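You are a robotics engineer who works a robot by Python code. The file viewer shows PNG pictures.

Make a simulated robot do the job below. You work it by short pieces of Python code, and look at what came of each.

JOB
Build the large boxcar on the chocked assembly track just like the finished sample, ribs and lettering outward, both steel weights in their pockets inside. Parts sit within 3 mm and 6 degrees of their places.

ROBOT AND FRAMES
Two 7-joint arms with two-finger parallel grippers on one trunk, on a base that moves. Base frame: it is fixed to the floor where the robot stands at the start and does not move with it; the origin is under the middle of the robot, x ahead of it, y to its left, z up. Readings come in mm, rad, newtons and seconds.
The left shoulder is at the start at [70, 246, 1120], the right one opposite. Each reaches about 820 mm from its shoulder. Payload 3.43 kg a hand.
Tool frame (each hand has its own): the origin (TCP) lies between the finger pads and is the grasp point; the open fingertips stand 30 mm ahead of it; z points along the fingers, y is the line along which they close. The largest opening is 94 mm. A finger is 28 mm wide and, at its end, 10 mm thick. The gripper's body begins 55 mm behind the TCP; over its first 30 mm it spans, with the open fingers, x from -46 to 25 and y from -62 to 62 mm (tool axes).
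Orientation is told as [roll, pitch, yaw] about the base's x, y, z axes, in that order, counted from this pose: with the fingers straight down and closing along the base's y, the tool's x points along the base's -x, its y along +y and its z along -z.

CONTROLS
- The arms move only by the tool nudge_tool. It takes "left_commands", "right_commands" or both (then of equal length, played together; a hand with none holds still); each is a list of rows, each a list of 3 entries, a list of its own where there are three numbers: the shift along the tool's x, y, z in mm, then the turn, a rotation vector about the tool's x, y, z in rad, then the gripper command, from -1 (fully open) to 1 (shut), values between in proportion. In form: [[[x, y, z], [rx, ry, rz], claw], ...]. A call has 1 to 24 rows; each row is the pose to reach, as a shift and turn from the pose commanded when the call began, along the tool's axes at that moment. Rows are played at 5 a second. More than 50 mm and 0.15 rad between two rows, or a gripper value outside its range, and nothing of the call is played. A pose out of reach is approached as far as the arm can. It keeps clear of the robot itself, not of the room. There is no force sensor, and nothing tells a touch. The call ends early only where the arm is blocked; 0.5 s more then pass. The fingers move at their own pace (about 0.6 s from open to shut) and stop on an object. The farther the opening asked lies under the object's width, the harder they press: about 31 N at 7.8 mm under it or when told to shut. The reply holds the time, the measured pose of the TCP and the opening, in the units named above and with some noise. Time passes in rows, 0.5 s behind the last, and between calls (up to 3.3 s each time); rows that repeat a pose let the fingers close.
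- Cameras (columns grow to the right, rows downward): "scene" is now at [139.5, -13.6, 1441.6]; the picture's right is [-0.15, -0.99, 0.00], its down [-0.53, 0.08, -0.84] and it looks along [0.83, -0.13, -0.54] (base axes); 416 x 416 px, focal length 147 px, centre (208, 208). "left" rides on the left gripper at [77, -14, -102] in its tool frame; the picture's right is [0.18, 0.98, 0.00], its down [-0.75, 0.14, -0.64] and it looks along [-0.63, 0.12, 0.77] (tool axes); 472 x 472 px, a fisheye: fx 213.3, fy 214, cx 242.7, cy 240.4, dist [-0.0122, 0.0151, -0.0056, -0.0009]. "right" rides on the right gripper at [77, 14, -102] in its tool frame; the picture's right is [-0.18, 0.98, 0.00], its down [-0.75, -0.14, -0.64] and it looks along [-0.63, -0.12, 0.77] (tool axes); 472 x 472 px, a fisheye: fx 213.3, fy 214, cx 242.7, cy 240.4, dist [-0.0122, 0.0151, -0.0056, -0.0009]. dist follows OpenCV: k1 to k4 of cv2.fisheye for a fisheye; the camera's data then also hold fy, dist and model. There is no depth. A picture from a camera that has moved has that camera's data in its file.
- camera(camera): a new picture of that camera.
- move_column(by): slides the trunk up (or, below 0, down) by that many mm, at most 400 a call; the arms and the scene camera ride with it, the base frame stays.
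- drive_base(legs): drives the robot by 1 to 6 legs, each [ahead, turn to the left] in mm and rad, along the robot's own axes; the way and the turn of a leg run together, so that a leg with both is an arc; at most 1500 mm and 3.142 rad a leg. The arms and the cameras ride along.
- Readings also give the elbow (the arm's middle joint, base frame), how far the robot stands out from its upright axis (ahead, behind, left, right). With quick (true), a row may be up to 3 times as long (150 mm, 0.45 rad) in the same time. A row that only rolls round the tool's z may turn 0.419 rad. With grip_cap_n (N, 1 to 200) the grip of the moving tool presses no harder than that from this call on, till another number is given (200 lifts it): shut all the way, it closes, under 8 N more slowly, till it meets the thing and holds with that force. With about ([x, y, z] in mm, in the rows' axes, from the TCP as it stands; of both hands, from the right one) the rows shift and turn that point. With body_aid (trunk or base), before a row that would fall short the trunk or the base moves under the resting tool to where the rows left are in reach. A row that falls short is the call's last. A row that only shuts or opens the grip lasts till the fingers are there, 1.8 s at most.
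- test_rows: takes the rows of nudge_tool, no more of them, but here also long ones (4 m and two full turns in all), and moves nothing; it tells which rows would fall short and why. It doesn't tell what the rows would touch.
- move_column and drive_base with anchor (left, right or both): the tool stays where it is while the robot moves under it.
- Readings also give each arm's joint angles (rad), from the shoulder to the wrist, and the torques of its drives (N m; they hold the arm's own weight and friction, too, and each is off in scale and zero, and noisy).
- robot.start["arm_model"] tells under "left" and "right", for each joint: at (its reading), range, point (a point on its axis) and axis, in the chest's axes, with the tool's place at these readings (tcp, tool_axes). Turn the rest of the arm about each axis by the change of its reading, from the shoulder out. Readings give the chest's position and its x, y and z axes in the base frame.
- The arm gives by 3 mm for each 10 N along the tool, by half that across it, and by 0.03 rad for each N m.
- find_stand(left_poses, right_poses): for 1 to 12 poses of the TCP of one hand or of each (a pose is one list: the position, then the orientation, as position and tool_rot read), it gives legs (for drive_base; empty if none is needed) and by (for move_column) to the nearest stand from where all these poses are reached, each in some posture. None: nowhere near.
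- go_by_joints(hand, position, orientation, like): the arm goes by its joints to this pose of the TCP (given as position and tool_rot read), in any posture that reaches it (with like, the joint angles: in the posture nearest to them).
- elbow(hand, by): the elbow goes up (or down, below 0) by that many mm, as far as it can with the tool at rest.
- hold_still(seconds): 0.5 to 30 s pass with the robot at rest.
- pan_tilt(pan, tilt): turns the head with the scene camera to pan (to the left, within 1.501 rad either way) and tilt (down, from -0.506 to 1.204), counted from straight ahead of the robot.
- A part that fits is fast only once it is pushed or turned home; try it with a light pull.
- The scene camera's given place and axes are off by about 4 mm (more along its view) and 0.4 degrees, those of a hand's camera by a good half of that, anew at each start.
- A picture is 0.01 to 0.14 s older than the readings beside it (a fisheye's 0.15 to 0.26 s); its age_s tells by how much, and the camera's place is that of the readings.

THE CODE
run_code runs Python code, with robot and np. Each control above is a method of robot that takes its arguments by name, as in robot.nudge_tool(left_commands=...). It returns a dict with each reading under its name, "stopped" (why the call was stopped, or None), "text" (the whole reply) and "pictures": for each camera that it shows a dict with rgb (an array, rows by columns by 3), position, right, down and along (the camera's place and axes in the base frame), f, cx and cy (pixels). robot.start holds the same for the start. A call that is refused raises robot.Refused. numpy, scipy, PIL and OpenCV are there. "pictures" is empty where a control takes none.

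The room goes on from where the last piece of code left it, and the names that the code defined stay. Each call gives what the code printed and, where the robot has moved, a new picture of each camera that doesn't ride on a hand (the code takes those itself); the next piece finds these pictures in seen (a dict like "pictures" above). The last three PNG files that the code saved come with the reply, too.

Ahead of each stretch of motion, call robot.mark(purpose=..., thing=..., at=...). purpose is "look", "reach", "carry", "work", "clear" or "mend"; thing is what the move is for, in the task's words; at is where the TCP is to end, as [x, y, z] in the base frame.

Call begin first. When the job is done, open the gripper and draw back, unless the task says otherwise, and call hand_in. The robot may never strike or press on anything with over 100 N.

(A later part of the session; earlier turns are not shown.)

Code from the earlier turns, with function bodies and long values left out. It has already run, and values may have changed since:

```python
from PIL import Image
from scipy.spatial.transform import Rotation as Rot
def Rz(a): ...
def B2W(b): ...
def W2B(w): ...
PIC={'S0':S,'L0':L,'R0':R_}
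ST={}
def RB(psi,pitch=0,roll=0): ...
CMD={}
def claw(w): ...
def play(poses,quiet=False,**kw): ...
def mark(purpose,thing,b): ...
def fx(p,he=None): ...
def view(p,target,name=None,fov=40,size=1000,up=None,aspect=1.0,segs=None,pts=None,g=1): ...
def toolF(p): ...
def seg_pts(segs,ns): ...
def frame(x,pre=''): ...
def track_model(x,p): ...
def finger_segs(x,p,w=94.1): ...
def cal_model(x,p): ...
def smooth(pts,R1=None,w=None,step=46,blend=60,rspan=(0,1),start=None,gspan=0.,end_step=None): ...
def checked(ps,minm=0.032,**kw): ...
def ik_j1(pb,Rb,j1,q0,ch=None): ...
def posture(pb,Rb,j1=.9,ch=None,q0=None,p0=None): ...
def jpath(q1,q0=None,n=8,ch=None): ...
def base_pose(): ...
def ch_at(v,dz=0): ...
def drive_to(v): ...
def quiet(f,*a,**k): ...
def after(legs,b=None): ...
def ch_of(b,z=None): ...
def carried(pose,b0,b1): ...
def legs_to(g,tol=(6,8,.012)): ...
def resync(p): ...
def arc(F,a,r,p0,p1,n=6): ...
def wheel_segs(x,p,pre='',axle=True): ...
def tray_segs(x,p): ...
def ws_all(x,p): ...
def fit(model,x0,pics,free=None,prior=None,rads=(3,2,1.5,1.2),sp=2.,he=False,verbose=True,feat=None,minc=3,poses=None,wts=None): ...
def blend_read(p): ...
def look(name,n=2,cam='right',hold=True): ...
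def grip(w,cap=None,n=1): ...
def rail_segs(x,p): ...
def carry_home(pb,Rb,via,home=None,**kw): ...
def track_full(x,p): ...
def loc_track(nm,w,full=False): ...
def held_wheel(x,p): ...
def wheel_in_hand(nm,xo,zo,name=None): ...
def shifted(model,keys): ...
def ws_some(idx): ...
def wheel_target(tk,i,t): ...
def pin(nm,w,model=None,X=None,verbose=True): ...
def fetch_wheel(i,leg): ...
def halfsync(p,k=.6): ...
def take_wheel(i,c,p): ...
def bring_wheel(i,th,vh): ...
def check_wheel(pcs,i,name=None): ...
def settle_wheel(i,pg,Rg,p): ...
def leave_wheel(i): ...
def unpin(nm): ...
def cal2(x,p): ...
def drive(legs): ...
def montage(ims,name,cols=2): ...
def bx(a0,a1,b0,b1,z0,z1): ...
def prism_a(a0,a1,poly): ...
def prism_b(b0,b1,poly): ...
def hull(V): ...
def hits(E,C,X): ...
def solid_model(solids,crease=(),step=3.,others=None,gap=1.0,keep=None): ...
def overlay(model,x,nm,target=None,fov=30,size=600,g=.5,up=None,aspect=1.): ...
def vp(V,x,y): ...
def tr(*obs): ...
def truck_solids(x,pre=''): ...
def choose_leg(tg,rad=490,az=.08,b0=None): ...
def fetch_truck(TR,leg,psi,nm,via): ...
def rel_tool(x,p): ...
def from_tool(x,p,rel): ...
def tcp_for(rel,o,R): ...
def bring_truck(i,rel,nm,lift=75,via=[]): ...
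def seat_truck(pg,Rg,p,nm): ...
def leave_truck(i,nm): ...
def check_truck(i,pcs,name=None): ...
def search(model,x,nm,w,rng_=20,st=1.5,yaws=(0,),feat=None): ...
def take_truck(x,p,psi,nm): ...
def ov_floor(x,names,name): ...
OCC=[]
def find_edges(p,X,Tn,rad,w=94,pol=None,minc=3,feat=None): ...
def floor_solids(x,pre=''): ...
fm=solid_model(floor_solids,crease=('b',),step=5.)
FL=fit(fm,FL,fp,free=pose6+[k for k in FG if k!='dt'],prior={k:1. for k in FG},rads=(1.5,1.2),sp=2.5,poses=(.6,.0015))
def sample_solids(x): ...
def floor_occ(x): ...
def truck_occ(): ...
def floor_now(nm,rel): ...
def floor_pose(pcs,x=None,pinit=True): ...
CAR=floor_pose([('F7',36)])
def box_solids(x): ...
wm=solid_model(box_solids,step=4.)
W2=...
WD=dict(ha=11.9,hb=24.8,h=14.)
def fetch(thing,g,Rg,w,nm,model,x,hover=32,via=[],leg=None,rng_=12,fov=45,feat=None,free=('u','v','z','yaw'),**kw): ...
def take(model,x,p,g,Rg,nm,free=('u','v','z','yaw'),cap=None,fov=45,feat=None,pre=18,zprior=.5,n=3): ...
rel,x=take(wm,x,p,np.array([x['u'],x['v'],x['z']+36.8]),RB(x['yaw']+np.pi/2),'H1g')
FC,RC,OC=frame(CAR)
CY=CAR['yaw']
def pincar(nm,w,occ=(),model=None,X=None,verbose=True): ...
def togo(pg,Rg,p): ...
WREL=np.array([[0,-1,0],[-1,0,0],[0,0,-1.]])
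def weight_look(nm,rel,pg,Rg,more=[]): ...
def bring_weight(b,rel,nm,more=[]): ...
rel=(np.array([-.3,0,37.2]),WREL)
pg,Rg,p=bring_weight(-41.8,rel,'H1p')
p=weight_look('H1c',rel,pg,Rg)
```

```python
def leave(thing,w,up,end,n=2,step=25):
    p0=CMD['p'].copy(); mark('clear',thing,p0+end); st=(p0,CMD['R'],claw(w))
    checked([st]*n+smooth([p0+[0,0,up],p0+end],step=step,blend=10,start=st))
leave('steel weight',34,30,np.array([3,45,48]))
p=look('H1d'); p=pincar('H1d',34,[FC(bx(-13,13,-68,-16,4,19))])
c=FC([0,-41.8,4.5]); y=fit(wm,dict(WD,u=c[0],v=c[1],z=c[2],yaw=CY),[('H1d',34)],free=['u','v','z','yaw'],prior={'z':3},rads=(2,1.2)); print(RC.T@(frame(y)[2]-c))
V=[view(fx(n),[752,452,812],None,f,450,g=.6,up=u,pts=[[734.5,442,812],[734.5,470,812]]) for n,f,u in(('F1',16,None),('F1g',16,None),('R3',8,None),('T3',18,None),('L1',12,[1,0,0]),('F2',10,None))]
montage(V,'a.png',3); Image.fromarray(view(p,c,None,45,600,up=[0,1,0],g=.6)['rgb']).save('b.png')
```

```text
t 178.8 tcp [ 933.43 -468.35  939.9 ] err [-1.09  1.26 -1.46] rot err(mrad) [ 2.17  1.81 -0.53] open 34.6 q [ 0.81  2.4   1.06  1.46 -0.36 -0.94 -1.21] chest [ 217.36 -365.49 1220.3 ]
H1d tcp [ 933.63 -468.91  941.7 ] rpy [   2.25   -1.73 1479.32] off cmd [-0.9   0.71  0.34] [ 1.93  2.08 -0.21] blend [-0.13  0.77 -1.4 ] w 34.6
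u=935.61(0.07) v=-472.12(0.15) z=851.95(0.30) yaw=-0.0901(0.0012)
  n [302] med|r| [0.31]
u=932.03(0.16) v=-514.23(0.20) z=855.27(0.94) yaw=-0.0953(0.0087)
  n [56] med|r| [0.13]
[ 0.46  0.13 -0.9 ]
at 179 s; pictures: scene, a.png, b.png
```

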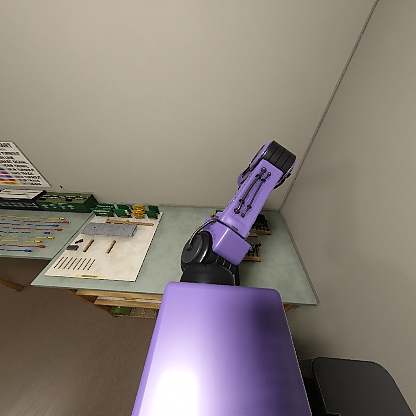

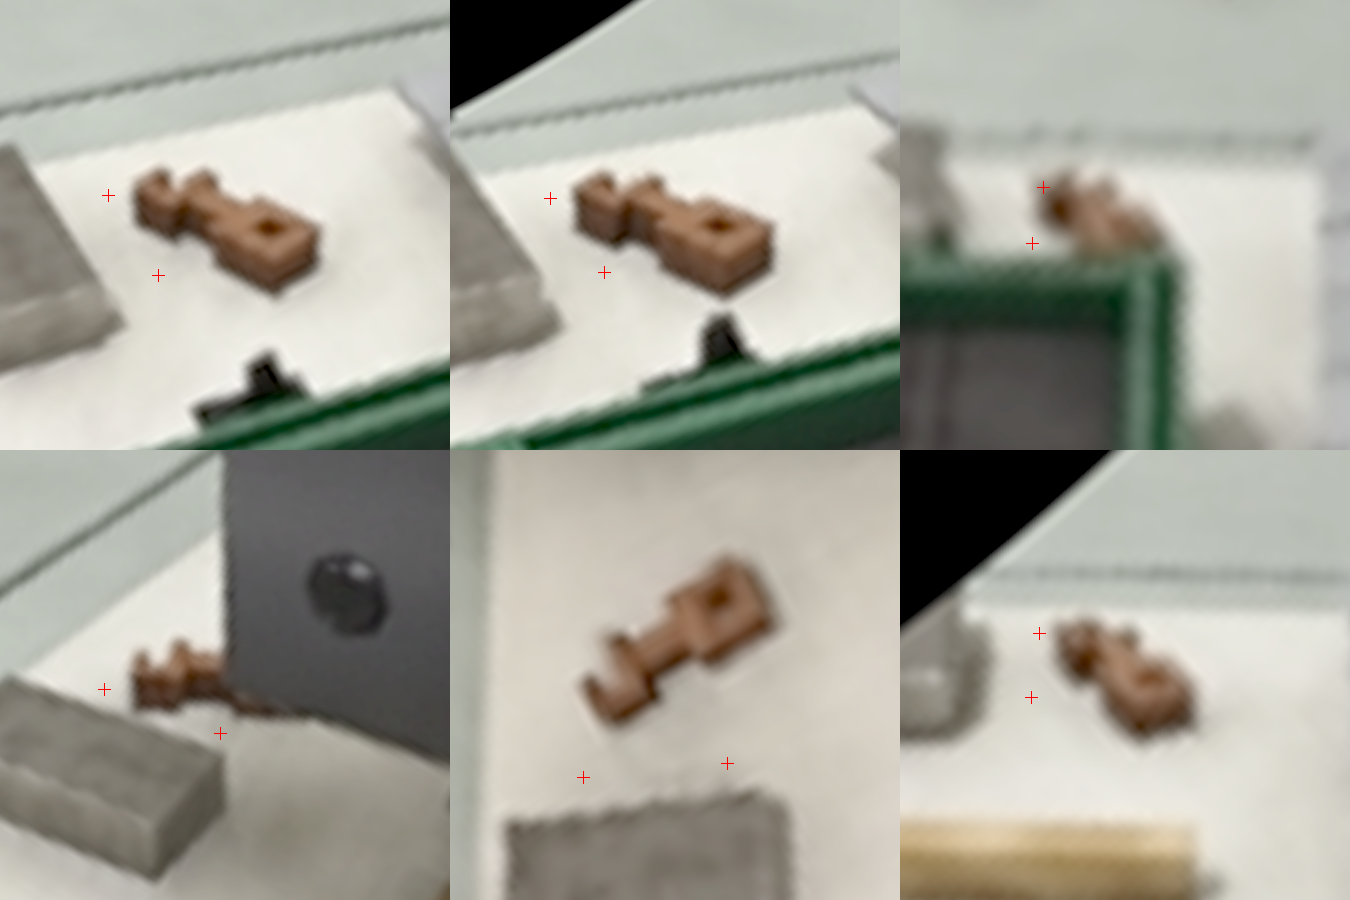

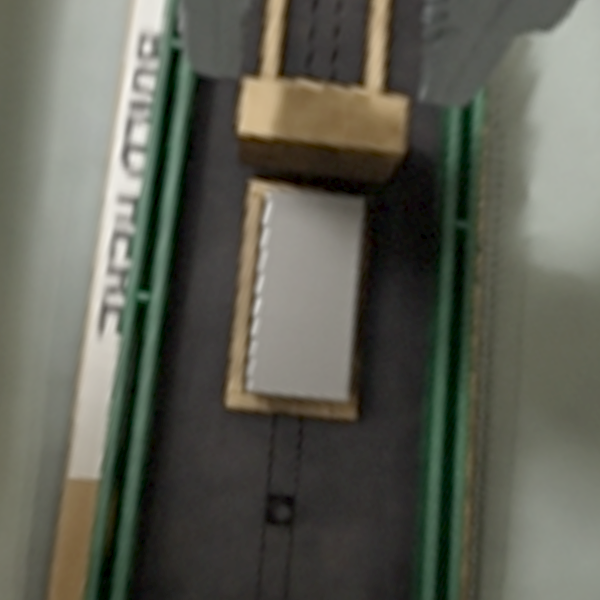

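```python
g=np.array([W2['u'],W2['v'],W2['z']+36.8])
x,p=fetch('steel weight',g,RB(W2['yaw']+np.pi/2),34,'H2',wm,W2,via=[g+[15,-40,80]])
```

```text
leg [370.0, 0.55] radius 495 az 0.08
base [128.135, -11.946, 2.095] planned [125.656, -11.842, 2.1] legs [[370.0, 0.55]] tcp [793.01 272.24 940.4 ]
t 184.0 tcp [708.6  457.23 877.6 ] err [0.22 0.81 2.  ] rot err(mrad) [ 1.87  6.04 -0.05] open 34.6 q [ 0.39  2.01  1.52  1.4  -0.35 -0.8  -0.44] chest [ 125.91  -10.81 1221.7 ]
H2 tcp [708.07 456.83 877.75] rpy [   4.5    -2.05 1596.28] off cmd [-0.32  0.42  2.15] [1.94 4.54 3.23] blend [0.21 0.54 0.15] w 34.6
search [123.66   0.     1.5    0.  ]
u=708.09(0.11) v=457.41(0.33) z=807.04(0.55) yaw=0.0233(0.0064)
  n [75] med|r| [0.19]
at 185 s; pictures: scene, a.png
```

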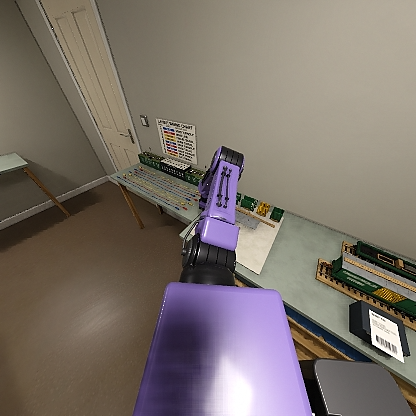

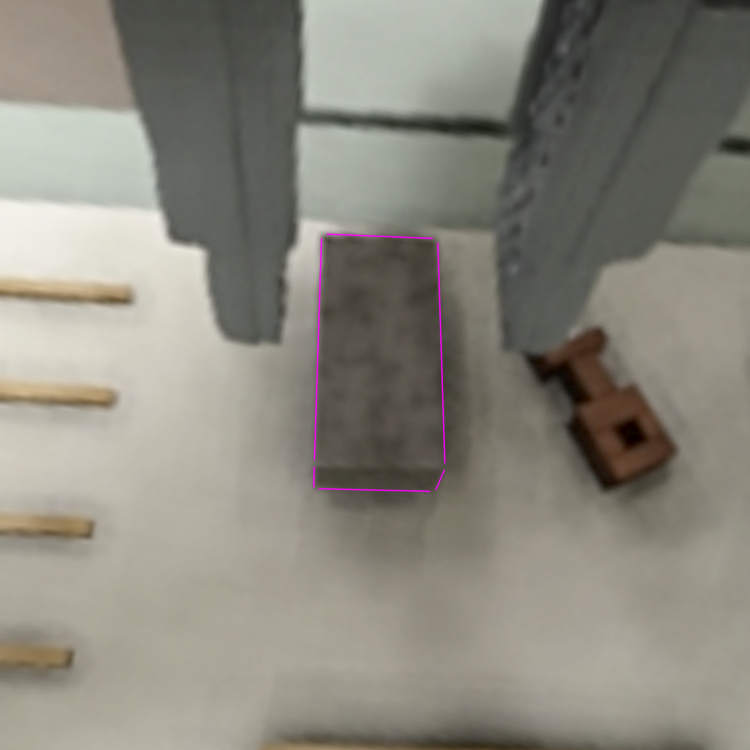

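```python
rel,x=take(wm,x,p,np.array([x['u'],x['v'],x['z']+36.8]),RB(x['yaw']+np.pi/2),'H2g')
montage([view(fx('H2'),[880,400,815],None,70,1200,g=.7,aspect=.5),view(fx('H2g'),[880,400,815],None,70,1200,g=.7,aspect=.5)],'b.png',1)
```

```text
t 186.4 tcp [707.33 458.12 844.  ] err [-0.76  0.72  0.16] rot err(mrad) [-3.05  1.93 -0.13] open 23.3 q [ 0.41  1.92  1.48  1.33 -0.35 -0.76 -0.45] chest [ 125.86  -11.12 1221.6 ]
H2g tcp [707.38 457.29 844.77] rpy [   3.17    4.18 1595.35] off cmd [-0.7  -0.12  0.93] [-4.25  3.07  1.22] blend [-0.05  0.83 -0.17] w 23.3
u=707.98(0.70) v=457.70(0.34) z=807.12(0.43) yaw=0.0096(0.0308)
  n [27] med|r| [0.13]
in tool [-0.56 -0.72 37.65]
[[  15.   -999.88    4.18]
 [-999.88  -14.99    3.17]
 [  -3.11   -4.22 -999.99]]
at 186 s; pictures: scene, a.png, b.png
```

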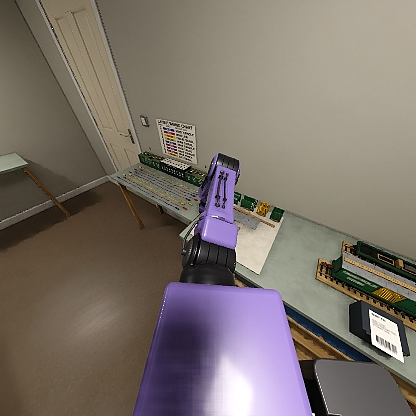

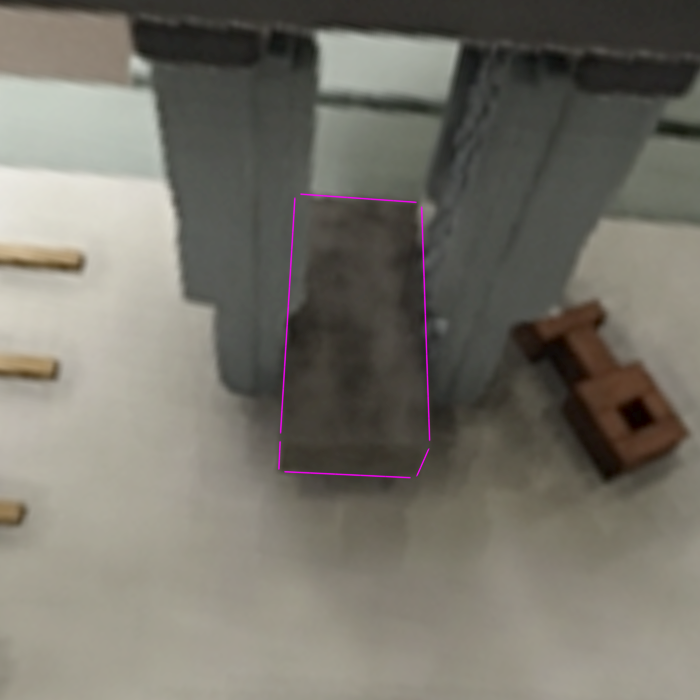

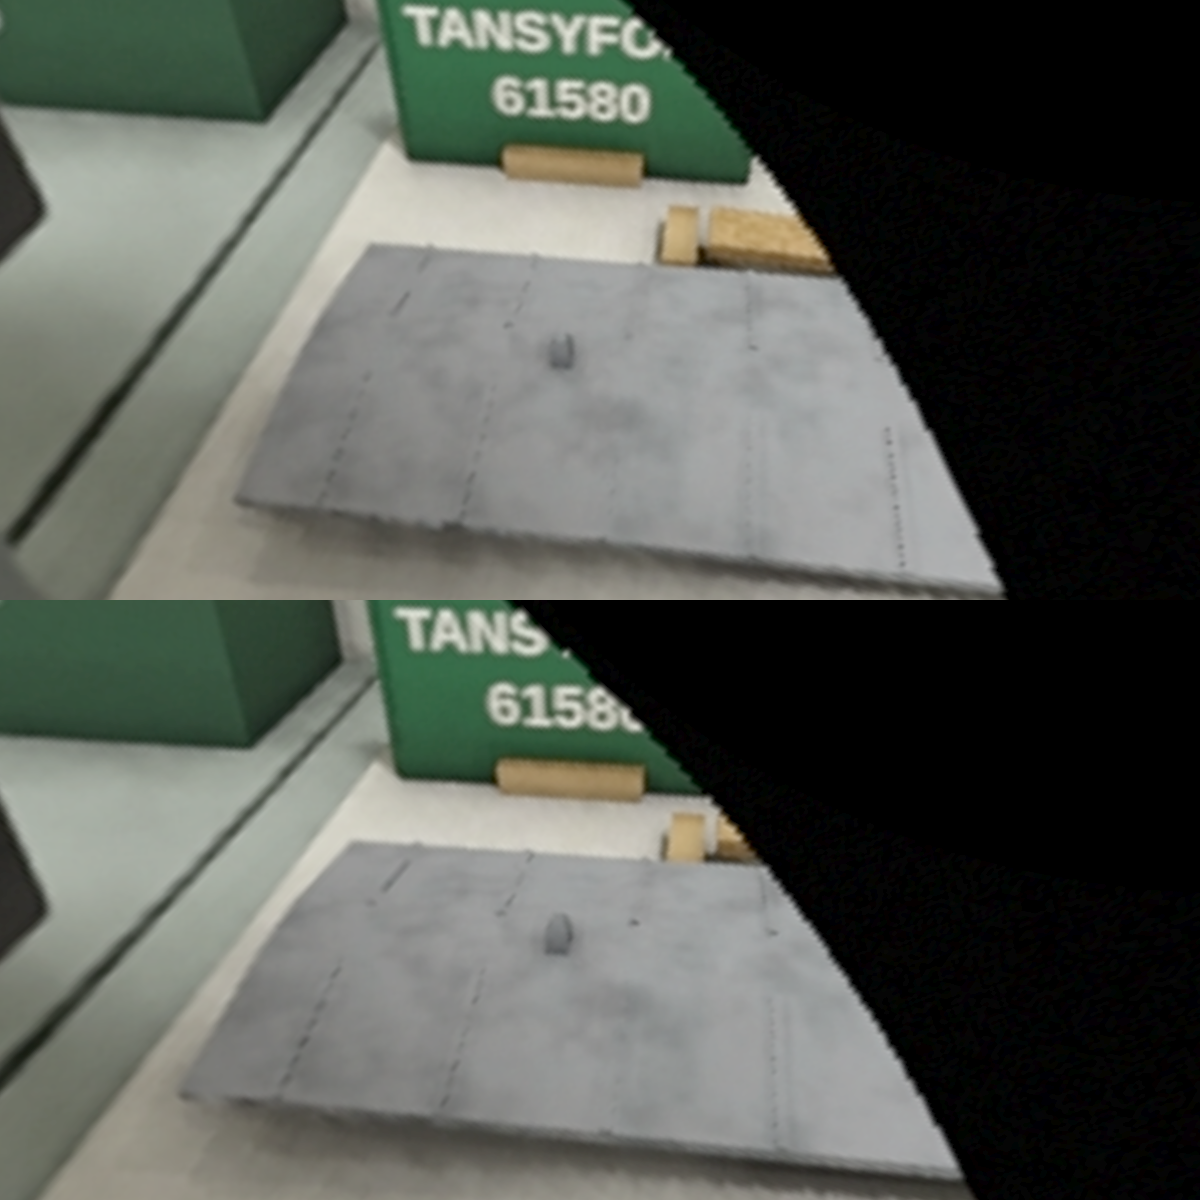

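```python
rel=(np.array([-.55,-.1,37.6]),WREL)
wocc=[FC(bx(-13,13,-68,-16,4,19))]
pg,Rg,p=bring_weight(41.8,rel,'H2p',wocc)
```

```text
carry pose [777.89 302.19 938.  ] [0.   0.   2.01]
t 188.2 tcp [779.62 301.38 938.  ] err [ 1.73 -0.81  0.  ] rot err(mrad) [ 1.39  1.75 -3.57] open 23.3 q [ 0.76  2.37  1.13  1.49 -0.37 -0.91 -1.13] chest [ 127.38   -9.94 1218.9 ]
base [220.622, -366.143, 1.556] planned [220.534, -362.872, 1.563] legs [[-369.363, -0.533]] tcp [ 941.26 -432.79  937.6 ]
t 192.4 tcp [ 939.18 -433.05  904.6 ] err [ 0.15 -1.45  0.84] rot err(mrad) [-0.    0.   -4.53] open 23.3 q [ 0.82  2.3   1.05  1.46 -0.39 -0.84 -1.15] chest [ 220.05 -368.68 1218.1 ]
H2p tcp [ 939.5  -433.03  904.25] rpy [   0.55    1.26 1474.06] off cmd [ 0.48 -1.43  0.48] [-1.2   0.67 -5.47] blend [-0.03  0.03  0.55] w 23.3
u=935.59(0.09) v=-471.34(0.15) z=851.50(0.33) yaw=-0.0931(0.0020)
  n [160] med|r| [0.41]
u=939.87(0.22) v=-434.10(0.23) z=866.91(0.29)
  n [30] med|r| [0.31]
in tool [-0.38 -0.65 37.5 ]
to go (car frame) [ -0.44   2.74 -10.65] turn [ 1.25 -0.56  3.62]
at 193 s; pictures: scene, a.png
```

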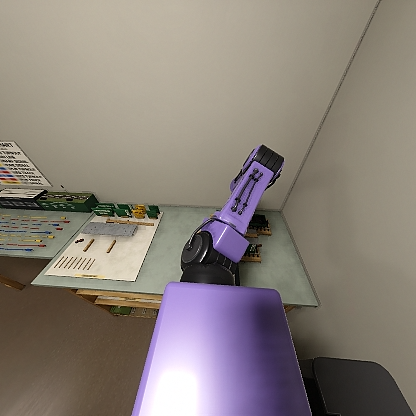

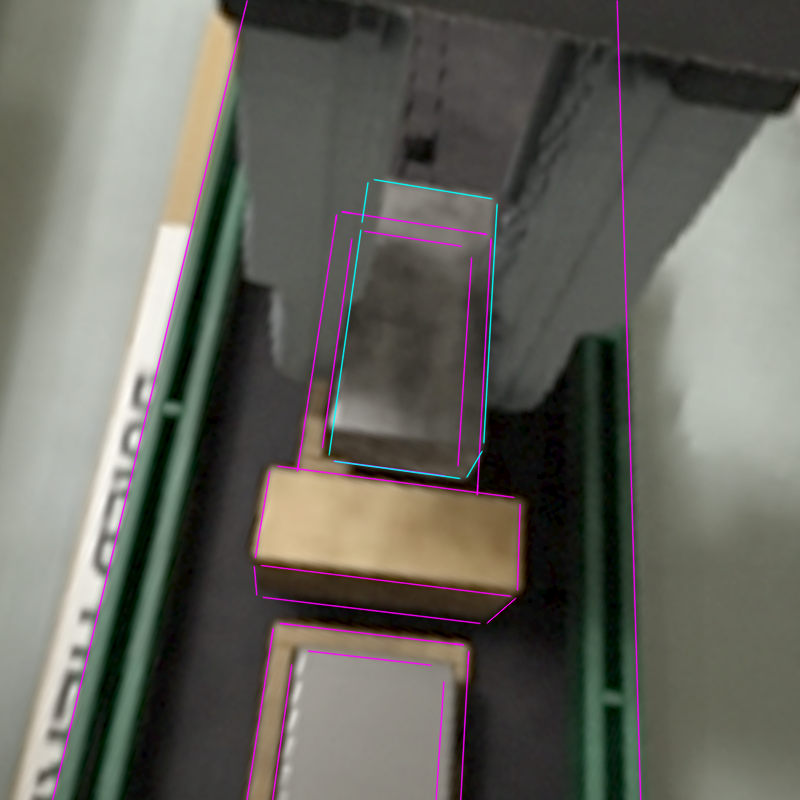

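```python
halfsync(p,.9); play([(pg+[0,0,z],Rg,1.) for z in(9,7,4,1.5,0)])
p=weight_look('H2c',rel,pg,Rg,wocc); print(ST['right_joint torques'])
```

```text
t 194.3 tcp [ 938.71 -429.78  893.7 ] err [-0.31  1.82 -0.06] rot err(mrad) [ 0.    0.   -4.53] open 23.3 q [ 0.83  2.28  1.03  1.45 -0.39 -0.82 -1.15] chest [ 220.16 -368.76 1218.  ]
H2c tcp [ 938.64 -429.9   894.12] rpy [   1.12    0.67 1476.59] off cmd [-0.38  1.7   0.35] [-0.56  1.18 -2.94] blend [0.07 0.12 0.08] w 23.3
u=934.90(0.08) v=-471.71(0.13) z=852.47(0.25) yaw=-0.0905(0.0017)
  n [151] med|r| [0.29]
u=939.89(0.25) v=-430.08(0.24) z=855.72(0.28)
  n [27] med|r| [0.16]
in tool [-0.89 -0.72 37.59]
to go (car frame) [-0.05 -0.73  0.45] turn [ 0.67 -1.12  3.72]
[-5.11, 15.38, 2.85, -3.22, 0.06, -0.07, 0.01]
at 195 s; pictures: scene, a.png
```

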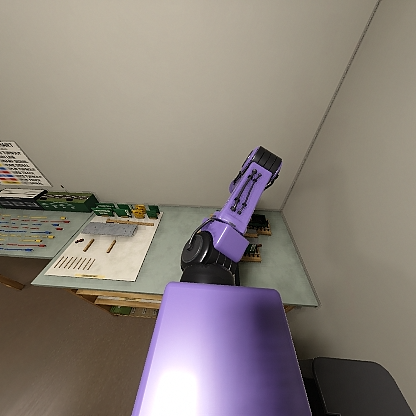

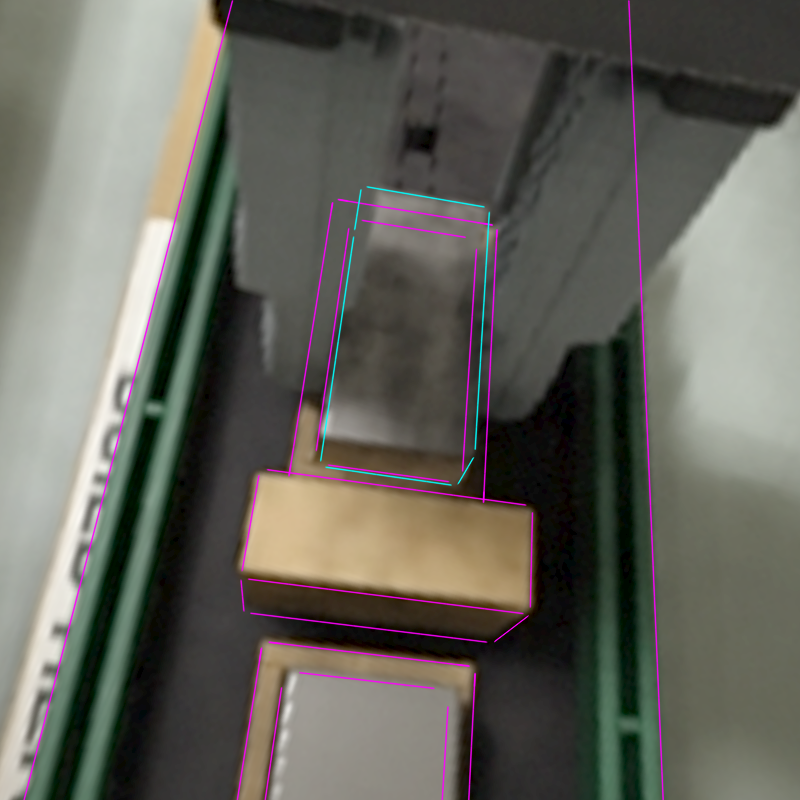

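```python
leave('steel weight',34,30,np.array([10,110,45]),step=35)
p=look('H2d'); wocc=[FC(bx(-13,13,-68,-16,4,19)),FC(bx(-13,13,16,68,4,19))]; p=pincar('H2d',34,wocc)
c=FC([0,41.8,4.5]); y=fit(wm,dict(WD,u=c[0],v=c[1],z=c[2],yaw=CY),[('H2d',34)],free=['u','v','z','yaw'],prior={'z':3},rads=(2,1.2)); print(RC.T@(frame(y)[2]-c))
view(p,FC([0,90,10]),'b.png',70,800,up=[0,1,0],g=.55)
def coupler_solids(x):
    F=frame(x)[0]; g=lambda *k:[x[i] for i in k]; hw,h0,h1,hh,sw,k0,k1,kw,k2,k3,kh,aw,tw=g('hw','h0','h1','hh','sw','k0','k1','kw','k2','k3','kh','aw','tw')
    return [(F(V),'c') for V in(bx(-hw,hw,-h0,h1,0,hh),bx(-sw,sw,h1,k0,x['s0'],x['s1']),bx(-kw,kw,k0,k1,0,kh),bx(-kw,-kw+aw,k1,k2,0,kh),bx(-kw,tw,k2,k3,0,kh))]
cm=solid_model(coupler_solids,step=2.)
CG=dict(hw=7.5,h0=7.5,h1=7.5,hh=8.,sw=3.,s0=1.,s1=7.,k0=18.,k1=21.5,kw=7.,k2=27.,k3=30.,kh=8.,aw=3.5,tw=1.)
V=view(fx('H2g'),[755,450,812],None,25,600,g=.7,up=[0,1,0]); 
C1=dict(CG,u=762.,v=441.,z=806.8,yaw=.58)
C1=search(cm,C1,'H2g',24,8,1.,yaws=(-.1,-.05,0,.05,.1))
montage([overlay(cm,C1,n,target=frame(C1)[0]([0,10,4]),fov=f,size=500,g=.7,up=u) for n,f,u in(('H2g',22,[0,1,0]),('H2',20,[0,1,0]),('F1',12,None),('T3',14,None))],'a.png')
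```

```text
t 196.8 tcp [ 948.   -319.66  937.4 ] err [-1.02  1.94 -1.36] rot err(mrad) [-1.99  0.19 -4.53] open 34.3 q [ 0.56  2.25  1.41  1.54 -0.41 -0.9  -0.87] chest [ 219.77 -368.83 1218.1 ]
H2d tcp [ 947.9  -319.44  938.44] rpy [   0.71    1.55 1476.19] off cmd [-1.13  2.16 -0.33] [-1.47  0.85 -3.34] blend [-0.26 -0.49 -0.24] w 34.3
u=935.15(0.12) v=-471.12(0.12) z=852.31(0.28) yaw=-0.0931(0.0016)
  n [179] med|r| [0.25]
u=939.52(0.13) v=-431.59(0.23) z=855.57(0.86) yaw=-0.0901(0.0070)
  n [52] med|r| [0.06]
[ 0.39 -0.49 -0.59]
search [111.7  -5.    3.   -0.1]
at 197 s; pictures: scene, b.png, a.png
```

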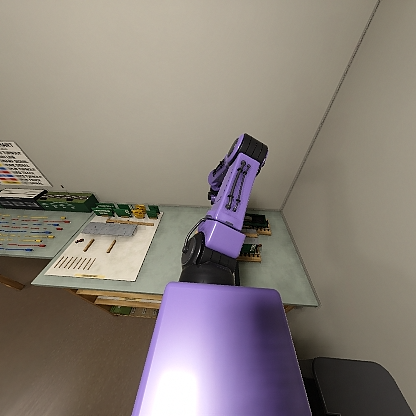

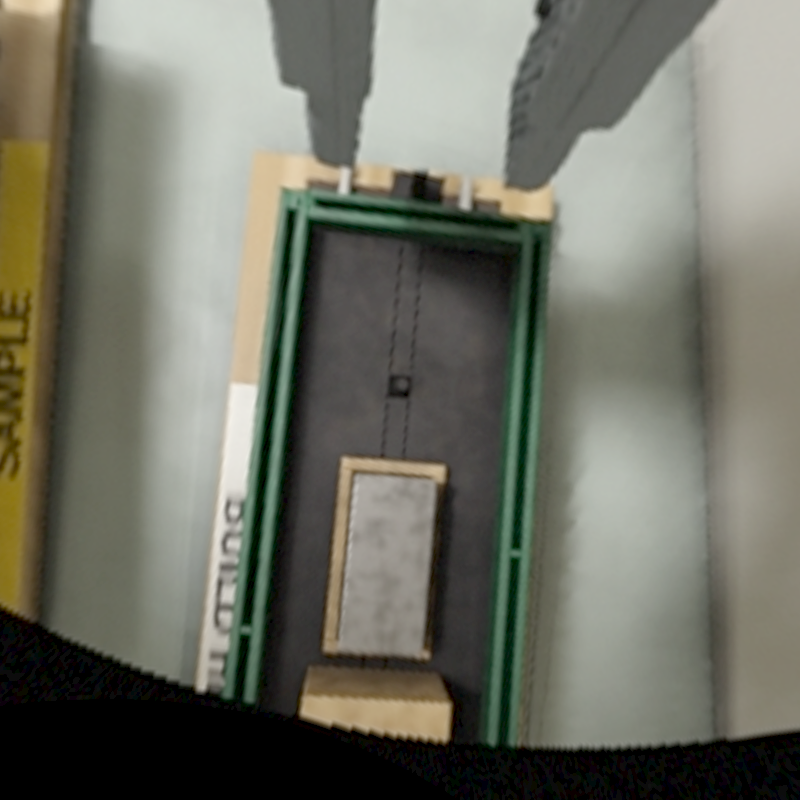

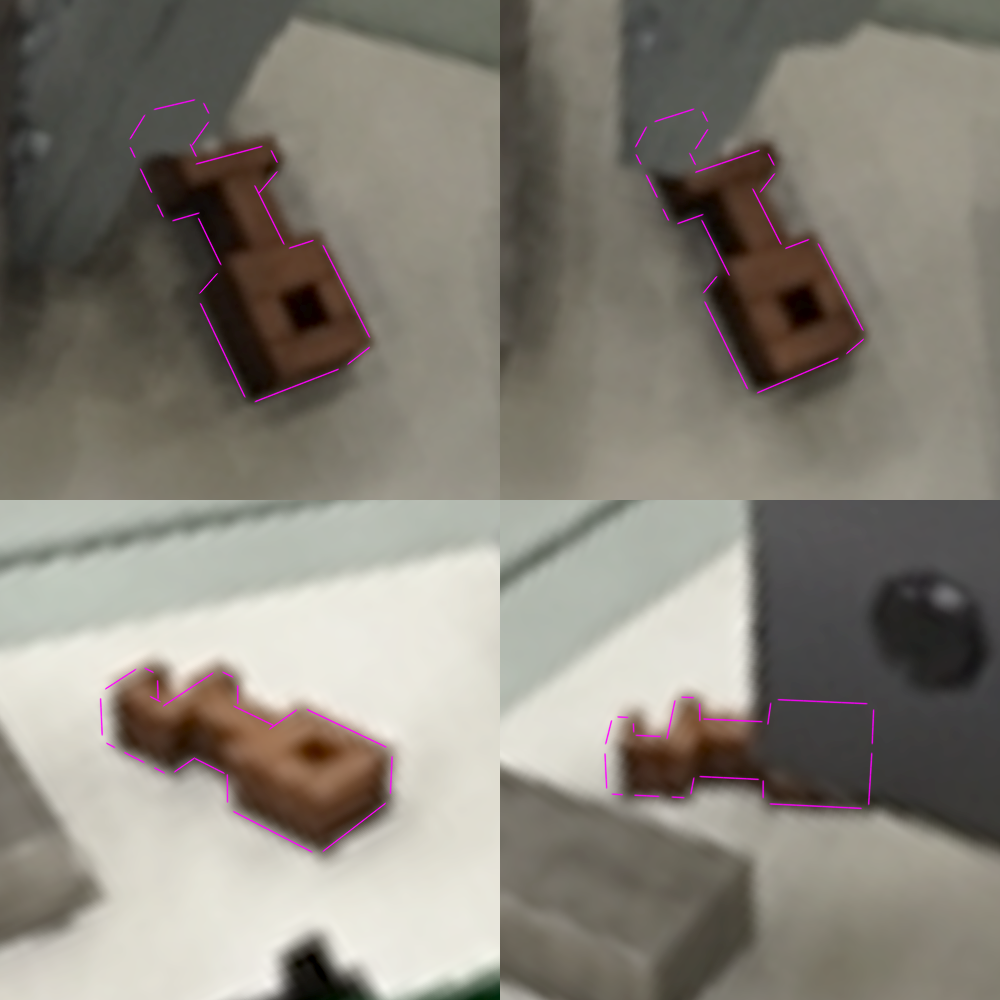

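```python
def cmodel(x,p):
    F=frame(x)[0]; h=x['ho']; z=x['hh']; sg=cm(x,p)
    for s in(-1,1): sg+=[(F([s*h,-h+1,z]),F([s*h,h-1,z])),(F([-h+1,s*h,z]),F([h-1,s*h,z]))]
    return sg
CG['ho']=2.6; C1['ho']=2.6; C1.update(k2=26.,k3=28.5)
cp_=[('H2g',24),('H2',34),('F1',34),('F1g',14),('T3',24)]
OCC[:]=[frame(W2)[0](bx(-13,13,-26,26,0,15))]
C1=fit(cmodel,C1,cp_,free=['u','v','yaw']+list(CG),prior={k:1. for k in CG},rads=(2,1.5,1.2),sp=1.,poses=(.6,.0015)); OCC.clear(); CG={k:C1[k] for k in CG}
def pin_solids(x):
    F=frame(x)[0]; out=[]
    for s in(-1,1):
        r=x['pr']; ring=[(r*np.cos(t)+x['pa'],s*x['pb']+r*np.sin(t)) for t in np.arange(8)*np.pi/4+np.pi/8]
        out.append((F(np.array([[a,b,z] for a,b in ring for z in(3,x['pz'])]+[[x['pa'],s*x['pb'],x['pz']+x['pc']]])),'k'))
    return out
Fl=frame(FL)[0]
V=[view(fx(n),Fl([0,s*159,8]),None,f,400,g=.45,up=u,pts=[Fl([0,s*159,3]),Fl([0,s*159,15])]) for n,s,f,u in(('K1x',-1,14,None),('K1',-1,14,None),('T1',-1,12,[1,0,0]),('R3',-1,9,None),('F1g',1,10,None),('T2',1,10,None))]
montage(V,'a.png',3)
montage([overlay(cmodel,C1,n,target=frame(C1)[0]([0,10,4]),fov=f,size=500,g=.7,up=u) for n,f,u in(('H2g',22,[0,1,0]),('F1',12,None))],'b.png')
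```

```text
u=757.23(0.41) v=443.36(0.50) yaw=0.4681(0.0142) hw=7.08(0.17) h0=7.25(0.23) h1=8.69(0.28) hh=9.15(0.36) sw=3.75(0.40) s0=0.77(0.65) s1=8.11(0.68) k0=18.51(0.46) k1=21.68(0.70) kw=6.95(0.34) k2=26.05(0.77) k3=29.16(0.53) kh=9.35(0.48) aw=3.50(1.00) tw=1.16(0.71) ho=2.83(0.14)
  n [49, 57, 70, 70, 0] med|r| [0.11, 0.12, 0.1, 0.18, None]
[[-0.01 -0.17 -0.14 -0.21  0.04 -0.04]
 [-0.19 -0.11 -0.12 -0.17  0.23  0.02]
 [-0.09  0.14  0.08  0.23  0.02  0.23]
 [ 0.29  0.14  0.32  0.58 -0.47 -0.33]
 [ 0.    0.    0.    0.    0.    0.  ]]
at 197 s; pictures: a.png, b.png
```

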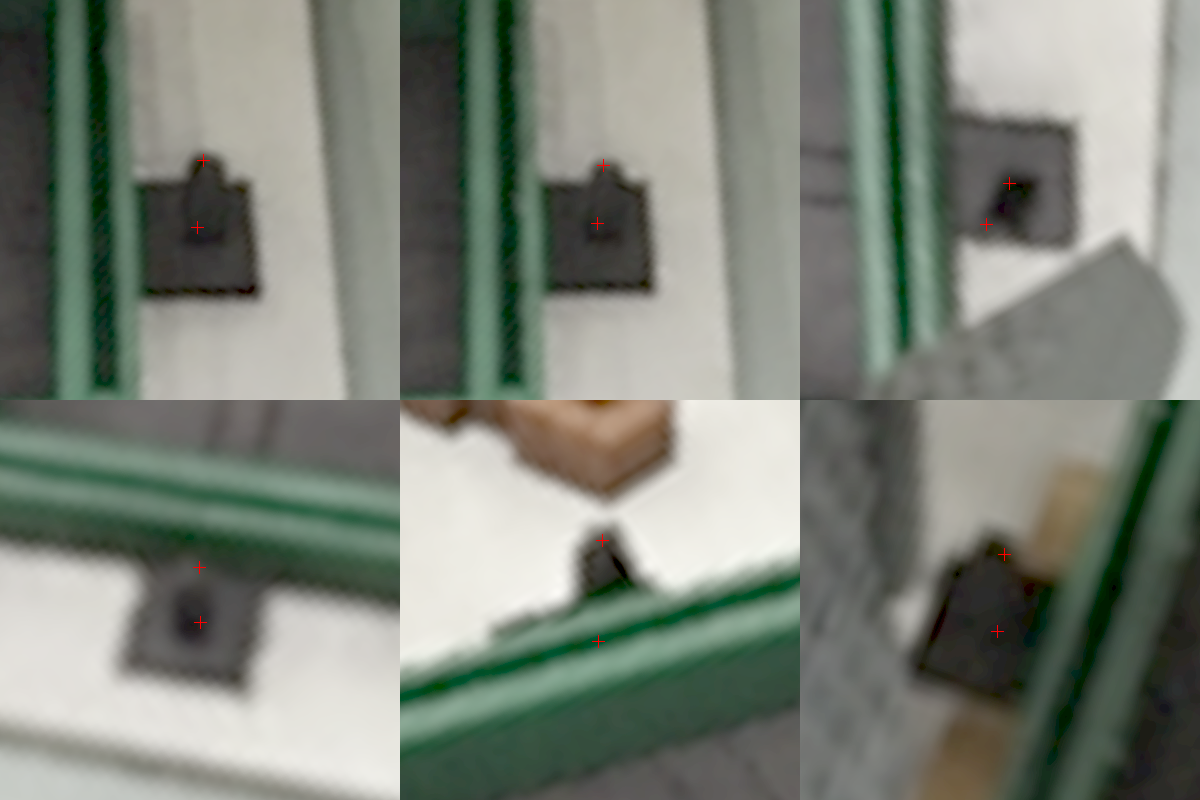

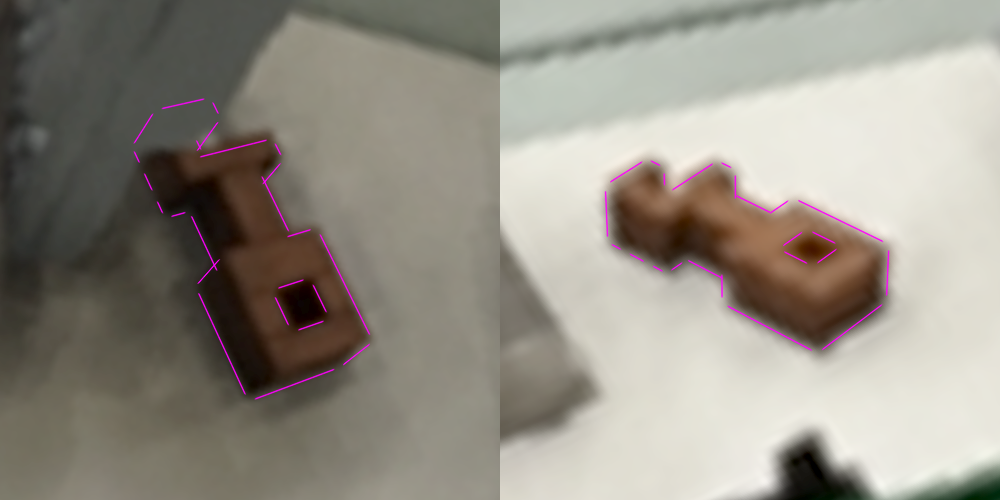

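```python
g=frame(C1)[0]([0,9,32.])
x,p=fetch('coupler',g,RB(C1['yaw']+np.pi/2),30,'C1',cmodel,C1,via=[g+[10,-30,75]],hover=25,fov=35)
```

```text
leg [420.0, 0.45] radius 492 az 0.09
base [129.615, 45.556, 2.024] planned [132.743, 38.647, 2.006] legs [[420.0, 0.45]] tcp [756.39 416.4  937.1 ]
t 201.8 tcp [752.81 451.61 862.5 ] err [-0.35  0.22 -1.3 ] rot err(mrad) [-1.35  2.68 -4.85] open 30.2 q [ 0.62  2.01  1.35  1.38 -0.46 -0.81 -0.92] chest [ 127.78   47.37 1219.1 ]
C1 tcp [752.09 451.89 863.3 ] rpy [   0.21   -0.13 2034.36] off cmd [-1.08  0.5  -0.5 ] [ 0.02  0.25 -4.49] blend [ 0.4  -0.13 -0.1 ] w 30.2
search [269.1   0.    0.    0. ]
u=757.59(0.16) v=442.95(0.34) z=806.93(0.64) yaw=0.4634(0.0092)
  n [75] med|r| [0.21]
at 202 s; pictures: scene, a.png
```

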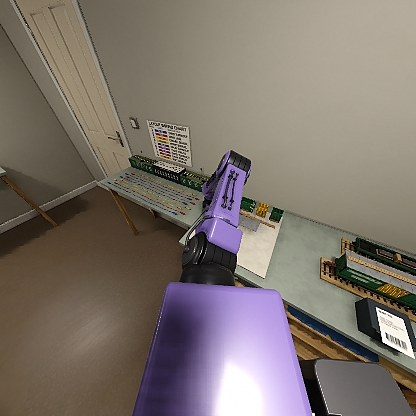

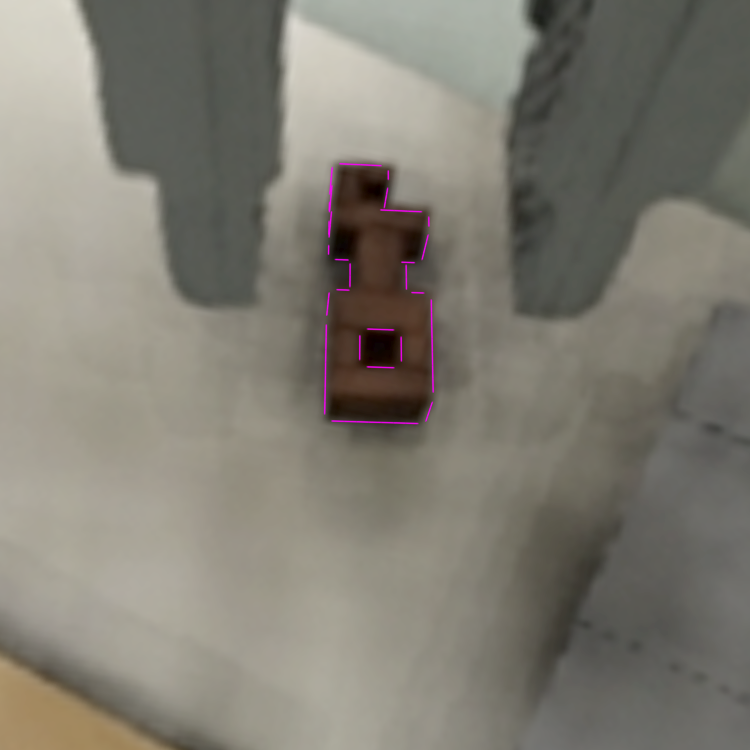

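```python
rel,x=take(cmodel,x,p,frame(x)[0]([0,9,32.]),RB(x['yaw']+np.pi/2),'C1g',fov=25)
def cheld(x,p):
    F,R,o=frame(x); h=x['ho']; z=x['hh']; ea,eb=R[:,0],R[:,1]
    sg=[(F([-5,-x['h0'],0]),F([5,-x['h0'],0]),None)]
    for s in(-1,1): sg+=[(F([s*h,-h+1,z]),F([s*h,h-1,z]),s*ea),(F([-h+1,s*h,z]),F([h-1,s*h,z]),s*eb)]
    return sg
def coupler_in_hand(nm,rel,name=None):
    p=fx(nm); x=fit(cheld,from_tool(CG,p,rel),[(nm,None)],free=['u','v','z'],prior={'z':.3},rads=(1.5,1.2),sp=.6); r=rel_tool(x,p); print('in tool',r[0])
    if name: Image.fromarray(overlay(cheld,x,nm,fov=22,size=600,up=-p['Rt'][:,0],g=.5)['rgb']).save(name)
    return r
rel=(rel[0],WREL); r=coupler_in_hand('C1g',rel,'a.png')
```

```text
t 204.2 tcp [754.08 451.93 839.6 ] err [0.51 0.93 0.67] rot err(mrad) [ 1.34  1.79 -0.24] open 13.4 q [ 0.65  1.95  1.28  1.33 -0.45 -0.78 -0.96] chest [ 127.56   47.43 1219.1 ]
C1g tcp [752.54 451.82 839.62] rpy [   0.33    0.69 2034.87] off cmd [-1.02  0.82  0.69] [-0.76 -0.02  0.62] blend [1.53 0.11 0.58] w 13.4
u=756.79(0.35) v=444.03(0.36) z=806.95(0.50) yaw=0.4380(0.0192)
  n [15] med|r| [0.16]
in tool [ 8.85 -0.32 32.68]
[[   26.08  -999.66     0.69]
 [ -999.66   -26.08     0.33]
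 [   -0.31    -0.7  -1000.  ]]
u=756.75(0.20) v=443.99(0.21) z=806.97(0.30)
  n [40] med|r| [0.22]
in tool [ 8.86 -0.26 32.66]
at 204 s; pictures: scene, a.png
```

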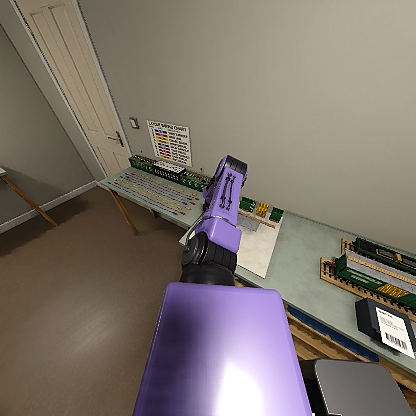

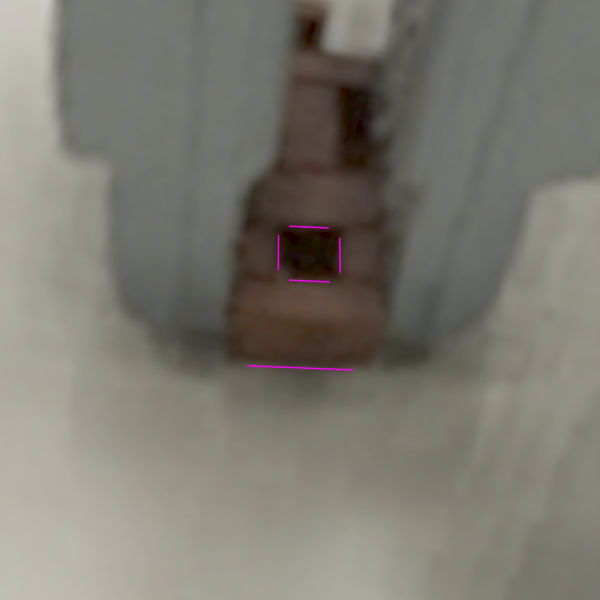

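```python
rel=(np.array([8.86,-.2,32.67]),WREL)
pg,Rg=tcp_for(rel,FC([0,160,3.]),RC); mark('carry','coupler',pg)
carry_home([pg[0]-2,pg[1]+8,930],Rg,[CMD['p']+[0,0,80]],rspan=(.2,1),blend=40)
checked(smooth([pg+[0,0,17]],Rg,end_step=8))
PINS=dict(pr=2.6,pa=0.,pb=160.,pz=13.,pc=3.)
def coupler_look(nm,rel,pg,Rg,more=[]):
    p=look(nm); Fh=frame(from_tool(CG,p,rel))[0]; p=pincar(nm,p['w'],wocc+[Fh(bx(-8,8,-8,30,-1,10))]+more)
    coupler_in_hand(nm,rel); togo(pg,Rg,p)
    p['name']=nm; sg=[s[:2] for s in fm(CAR,dict(p,x0=dict(CAR)))]+[s[:2]+((0,255,255),) for s in cheld(from_tool(CG,p,rel),p)]
    view(p,pg+Rg@[25,0,30],'a.png',50,900,up=-Rg[:,0],g=.5,segs=sg); return p
p=coupler_look('C1p',rel,pg,Rg)
```

```text
carry pose [754.42 432.62 930.  ] [0.   0.   1.94]
t 205.4 tcp [755.81 433.76 927.9 ] err [ 1.39  1.14 -2.1 ] rot err(mrad) [-0.36  0.93 -4.31] open 13.4 q [ 0.56  2.2   1.43  1.5  -0.43 -0.9  -0.82] chest [ 127.48   47.32 1218.9 ]
base [219.781, -349.034, 1.572] planned [220.287, -363.277, 1.562] legs [[-424.712, -0.462]] tcp [ 953.48 -275.27  927.  ]
t 209.7 tcp [ 951.12 -304.3   904.4 ] err [0.56 0.21 0.07] rot err(mrad) [ 2.27  2.8  -2.53] open 13.4 q [ 0.64  2.18  1.31  1.48 -0.42 -0.84 -0.91] chest [ 221.57 -350.55 1218.3 ]
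C1p tcp [ 951.59 -304.89  904.37] rpy [   1.78    0.51 1475.68] off cmd [ 1.04 -0.38  0.03] [-0.35  1.82 -3.86] blend [-0.46  0.49  0.53] w 13.4
u=934.78(0.17) v=-471.13(0.11) z=851.27(0.23) yaw=-0.0923(0.0020)
  n [125] med|r| [0.2]
u=951.67(31.48) v=-315.46(3.00) z=872.10(0.30)
  n [21] med|r| [0.17]
in tool [ 9.   -0.57 32.66]
to go (car frame) [ -1.62   1.77 -17.43] turn [ 0.51 -1.78  2.85]
at 210 s; pictures: scene, a.png
```

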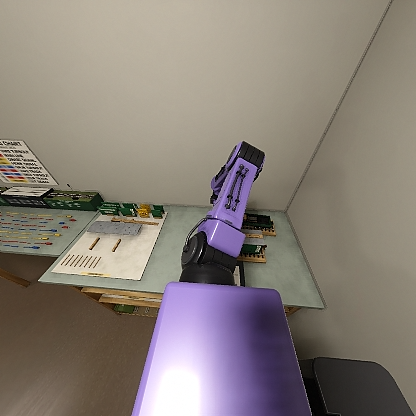

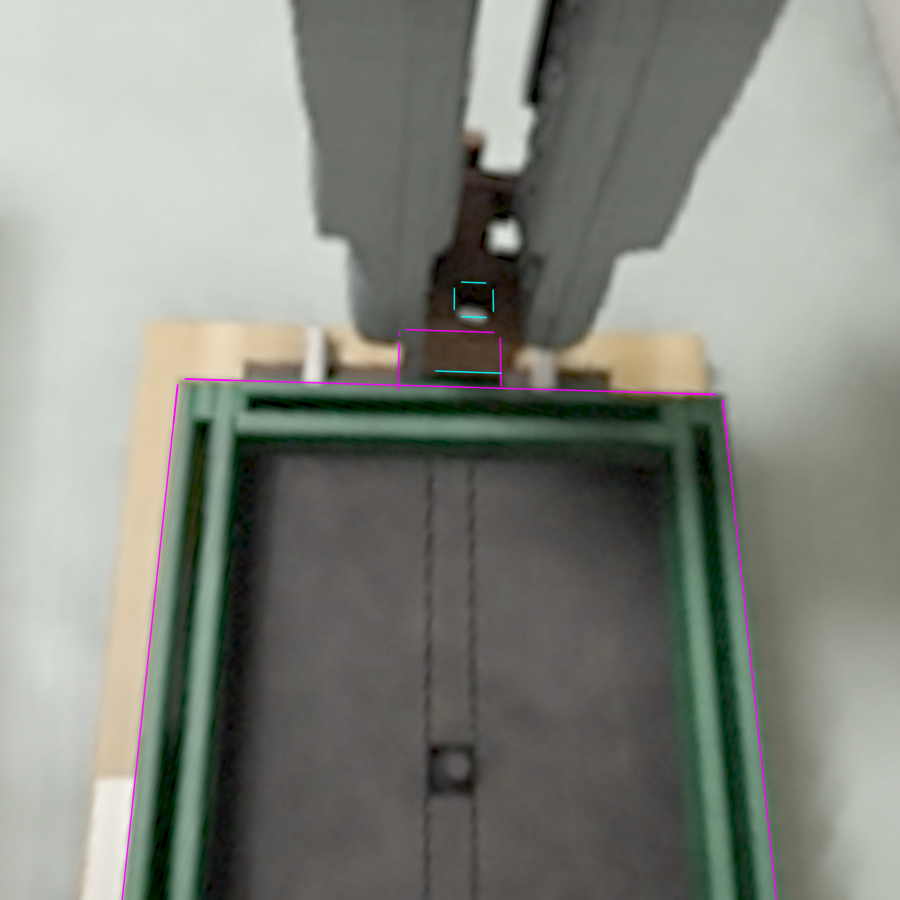

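```python
halfsync(p,.85); play([(pg+[0,0,16],Rg,1.),(pg+[0,0,14],Rg,1.)])
p=coupler_look('C1q',rel,pg,Rg)
```

```text
t 211.0 tcp [ 949.85 -304.02  899.8 ] err [-0.7   0.5  -1.53] rot err(mrad) [ 2.27  2.8  -4.53] open 13.4 q [ 0.64  2.17  1.3   1.48 -0.42 -0.83 -0.91] chest [ 221.57 -350.55 1218.3 ]
C1q tcp [ 950.04 -303.77  900.52] rpy [   2.54    0.34 1475.67] off cmd [-0.51  0.74 -0.81] [-0.1   2.56 -3.86] blend [-0.11 -0.13 -0.32] w 13.4
u=934.89(0.18) v=-470.81(0.11) z=851.45(0.22) yaw=-0.0924(0.0020)
  n [118] med|r| [0.19]
u=950.04(31.48) v=-314.43(3.01) z=868.08(0.30)
  n [13] med|r| [0.38]
in tool [ 8.77 -0.62 32.66]
to go (car frame) [  0.13   1.13 -13.4 ] turn [ 0.34 -2.54  2.74]
at 212 s; pictures: scene, a.png
```

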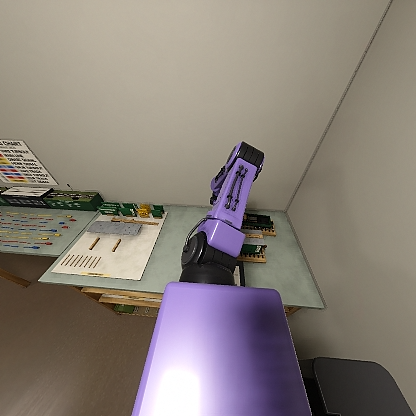

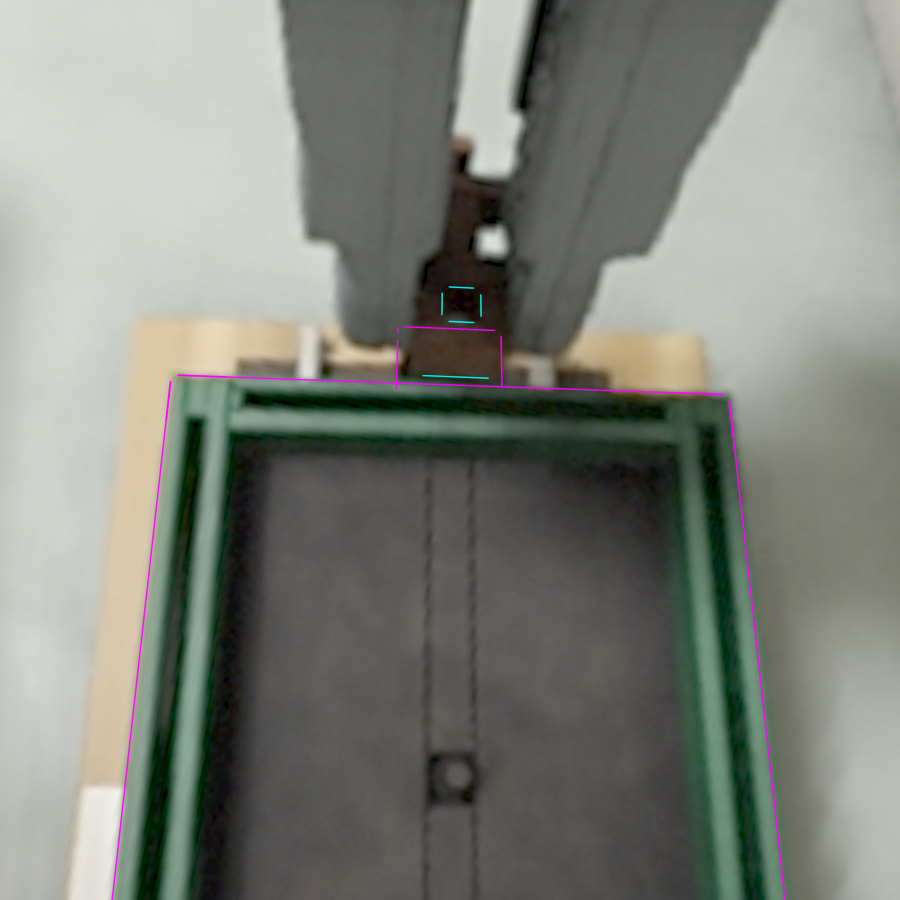

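```python
halfsync(p,.7); play([(pg+[0,0,13],Rg,1.),(pg+[0,0,11.5],Rg,1.),(pg+[0,0,9.5],Rg,1.)])
p=coupler_look('C1r',rel,pg,Rg)
```

```text
t 212.6 tcp [ 950.65 -302.76  895.6 ] err [ 0.09  1.75 -1.23] rot err(mrad) [ 2.27  2.8  -2.53] open 13.4 q [ 0.64  2.16  1.29  1.48 -0.43 -0.83 -0.91] chest [ 221.67 -350.53 1218.3 ]
C1r tcp [ 950.85 -302.92  895.58] rpy [   3.3    -0.13 1476.52] off cmd [ 0.29  1.59 -1.25] [ 0.43  3.27 -3.01] blend [-0.22  0.26  0.52] w 13.4
u=935.72(0.18) v=-471.59(0.11) z=850.92(0.21) yaw=-0.0902(0.0020)
  n [118] med|r| [0.19]
u=950.70(31.47) v=-313.63(3.06) z=863.66(0.30)
  n [21] med|r| [0.11]
in tool [ 9.56 -1.05 32.66]
to go (car frame) [-0.07 -0.49 -8.99] turn [-0.13 -3.3   4.07]
at 213 s; pictures: scene, a.png
```

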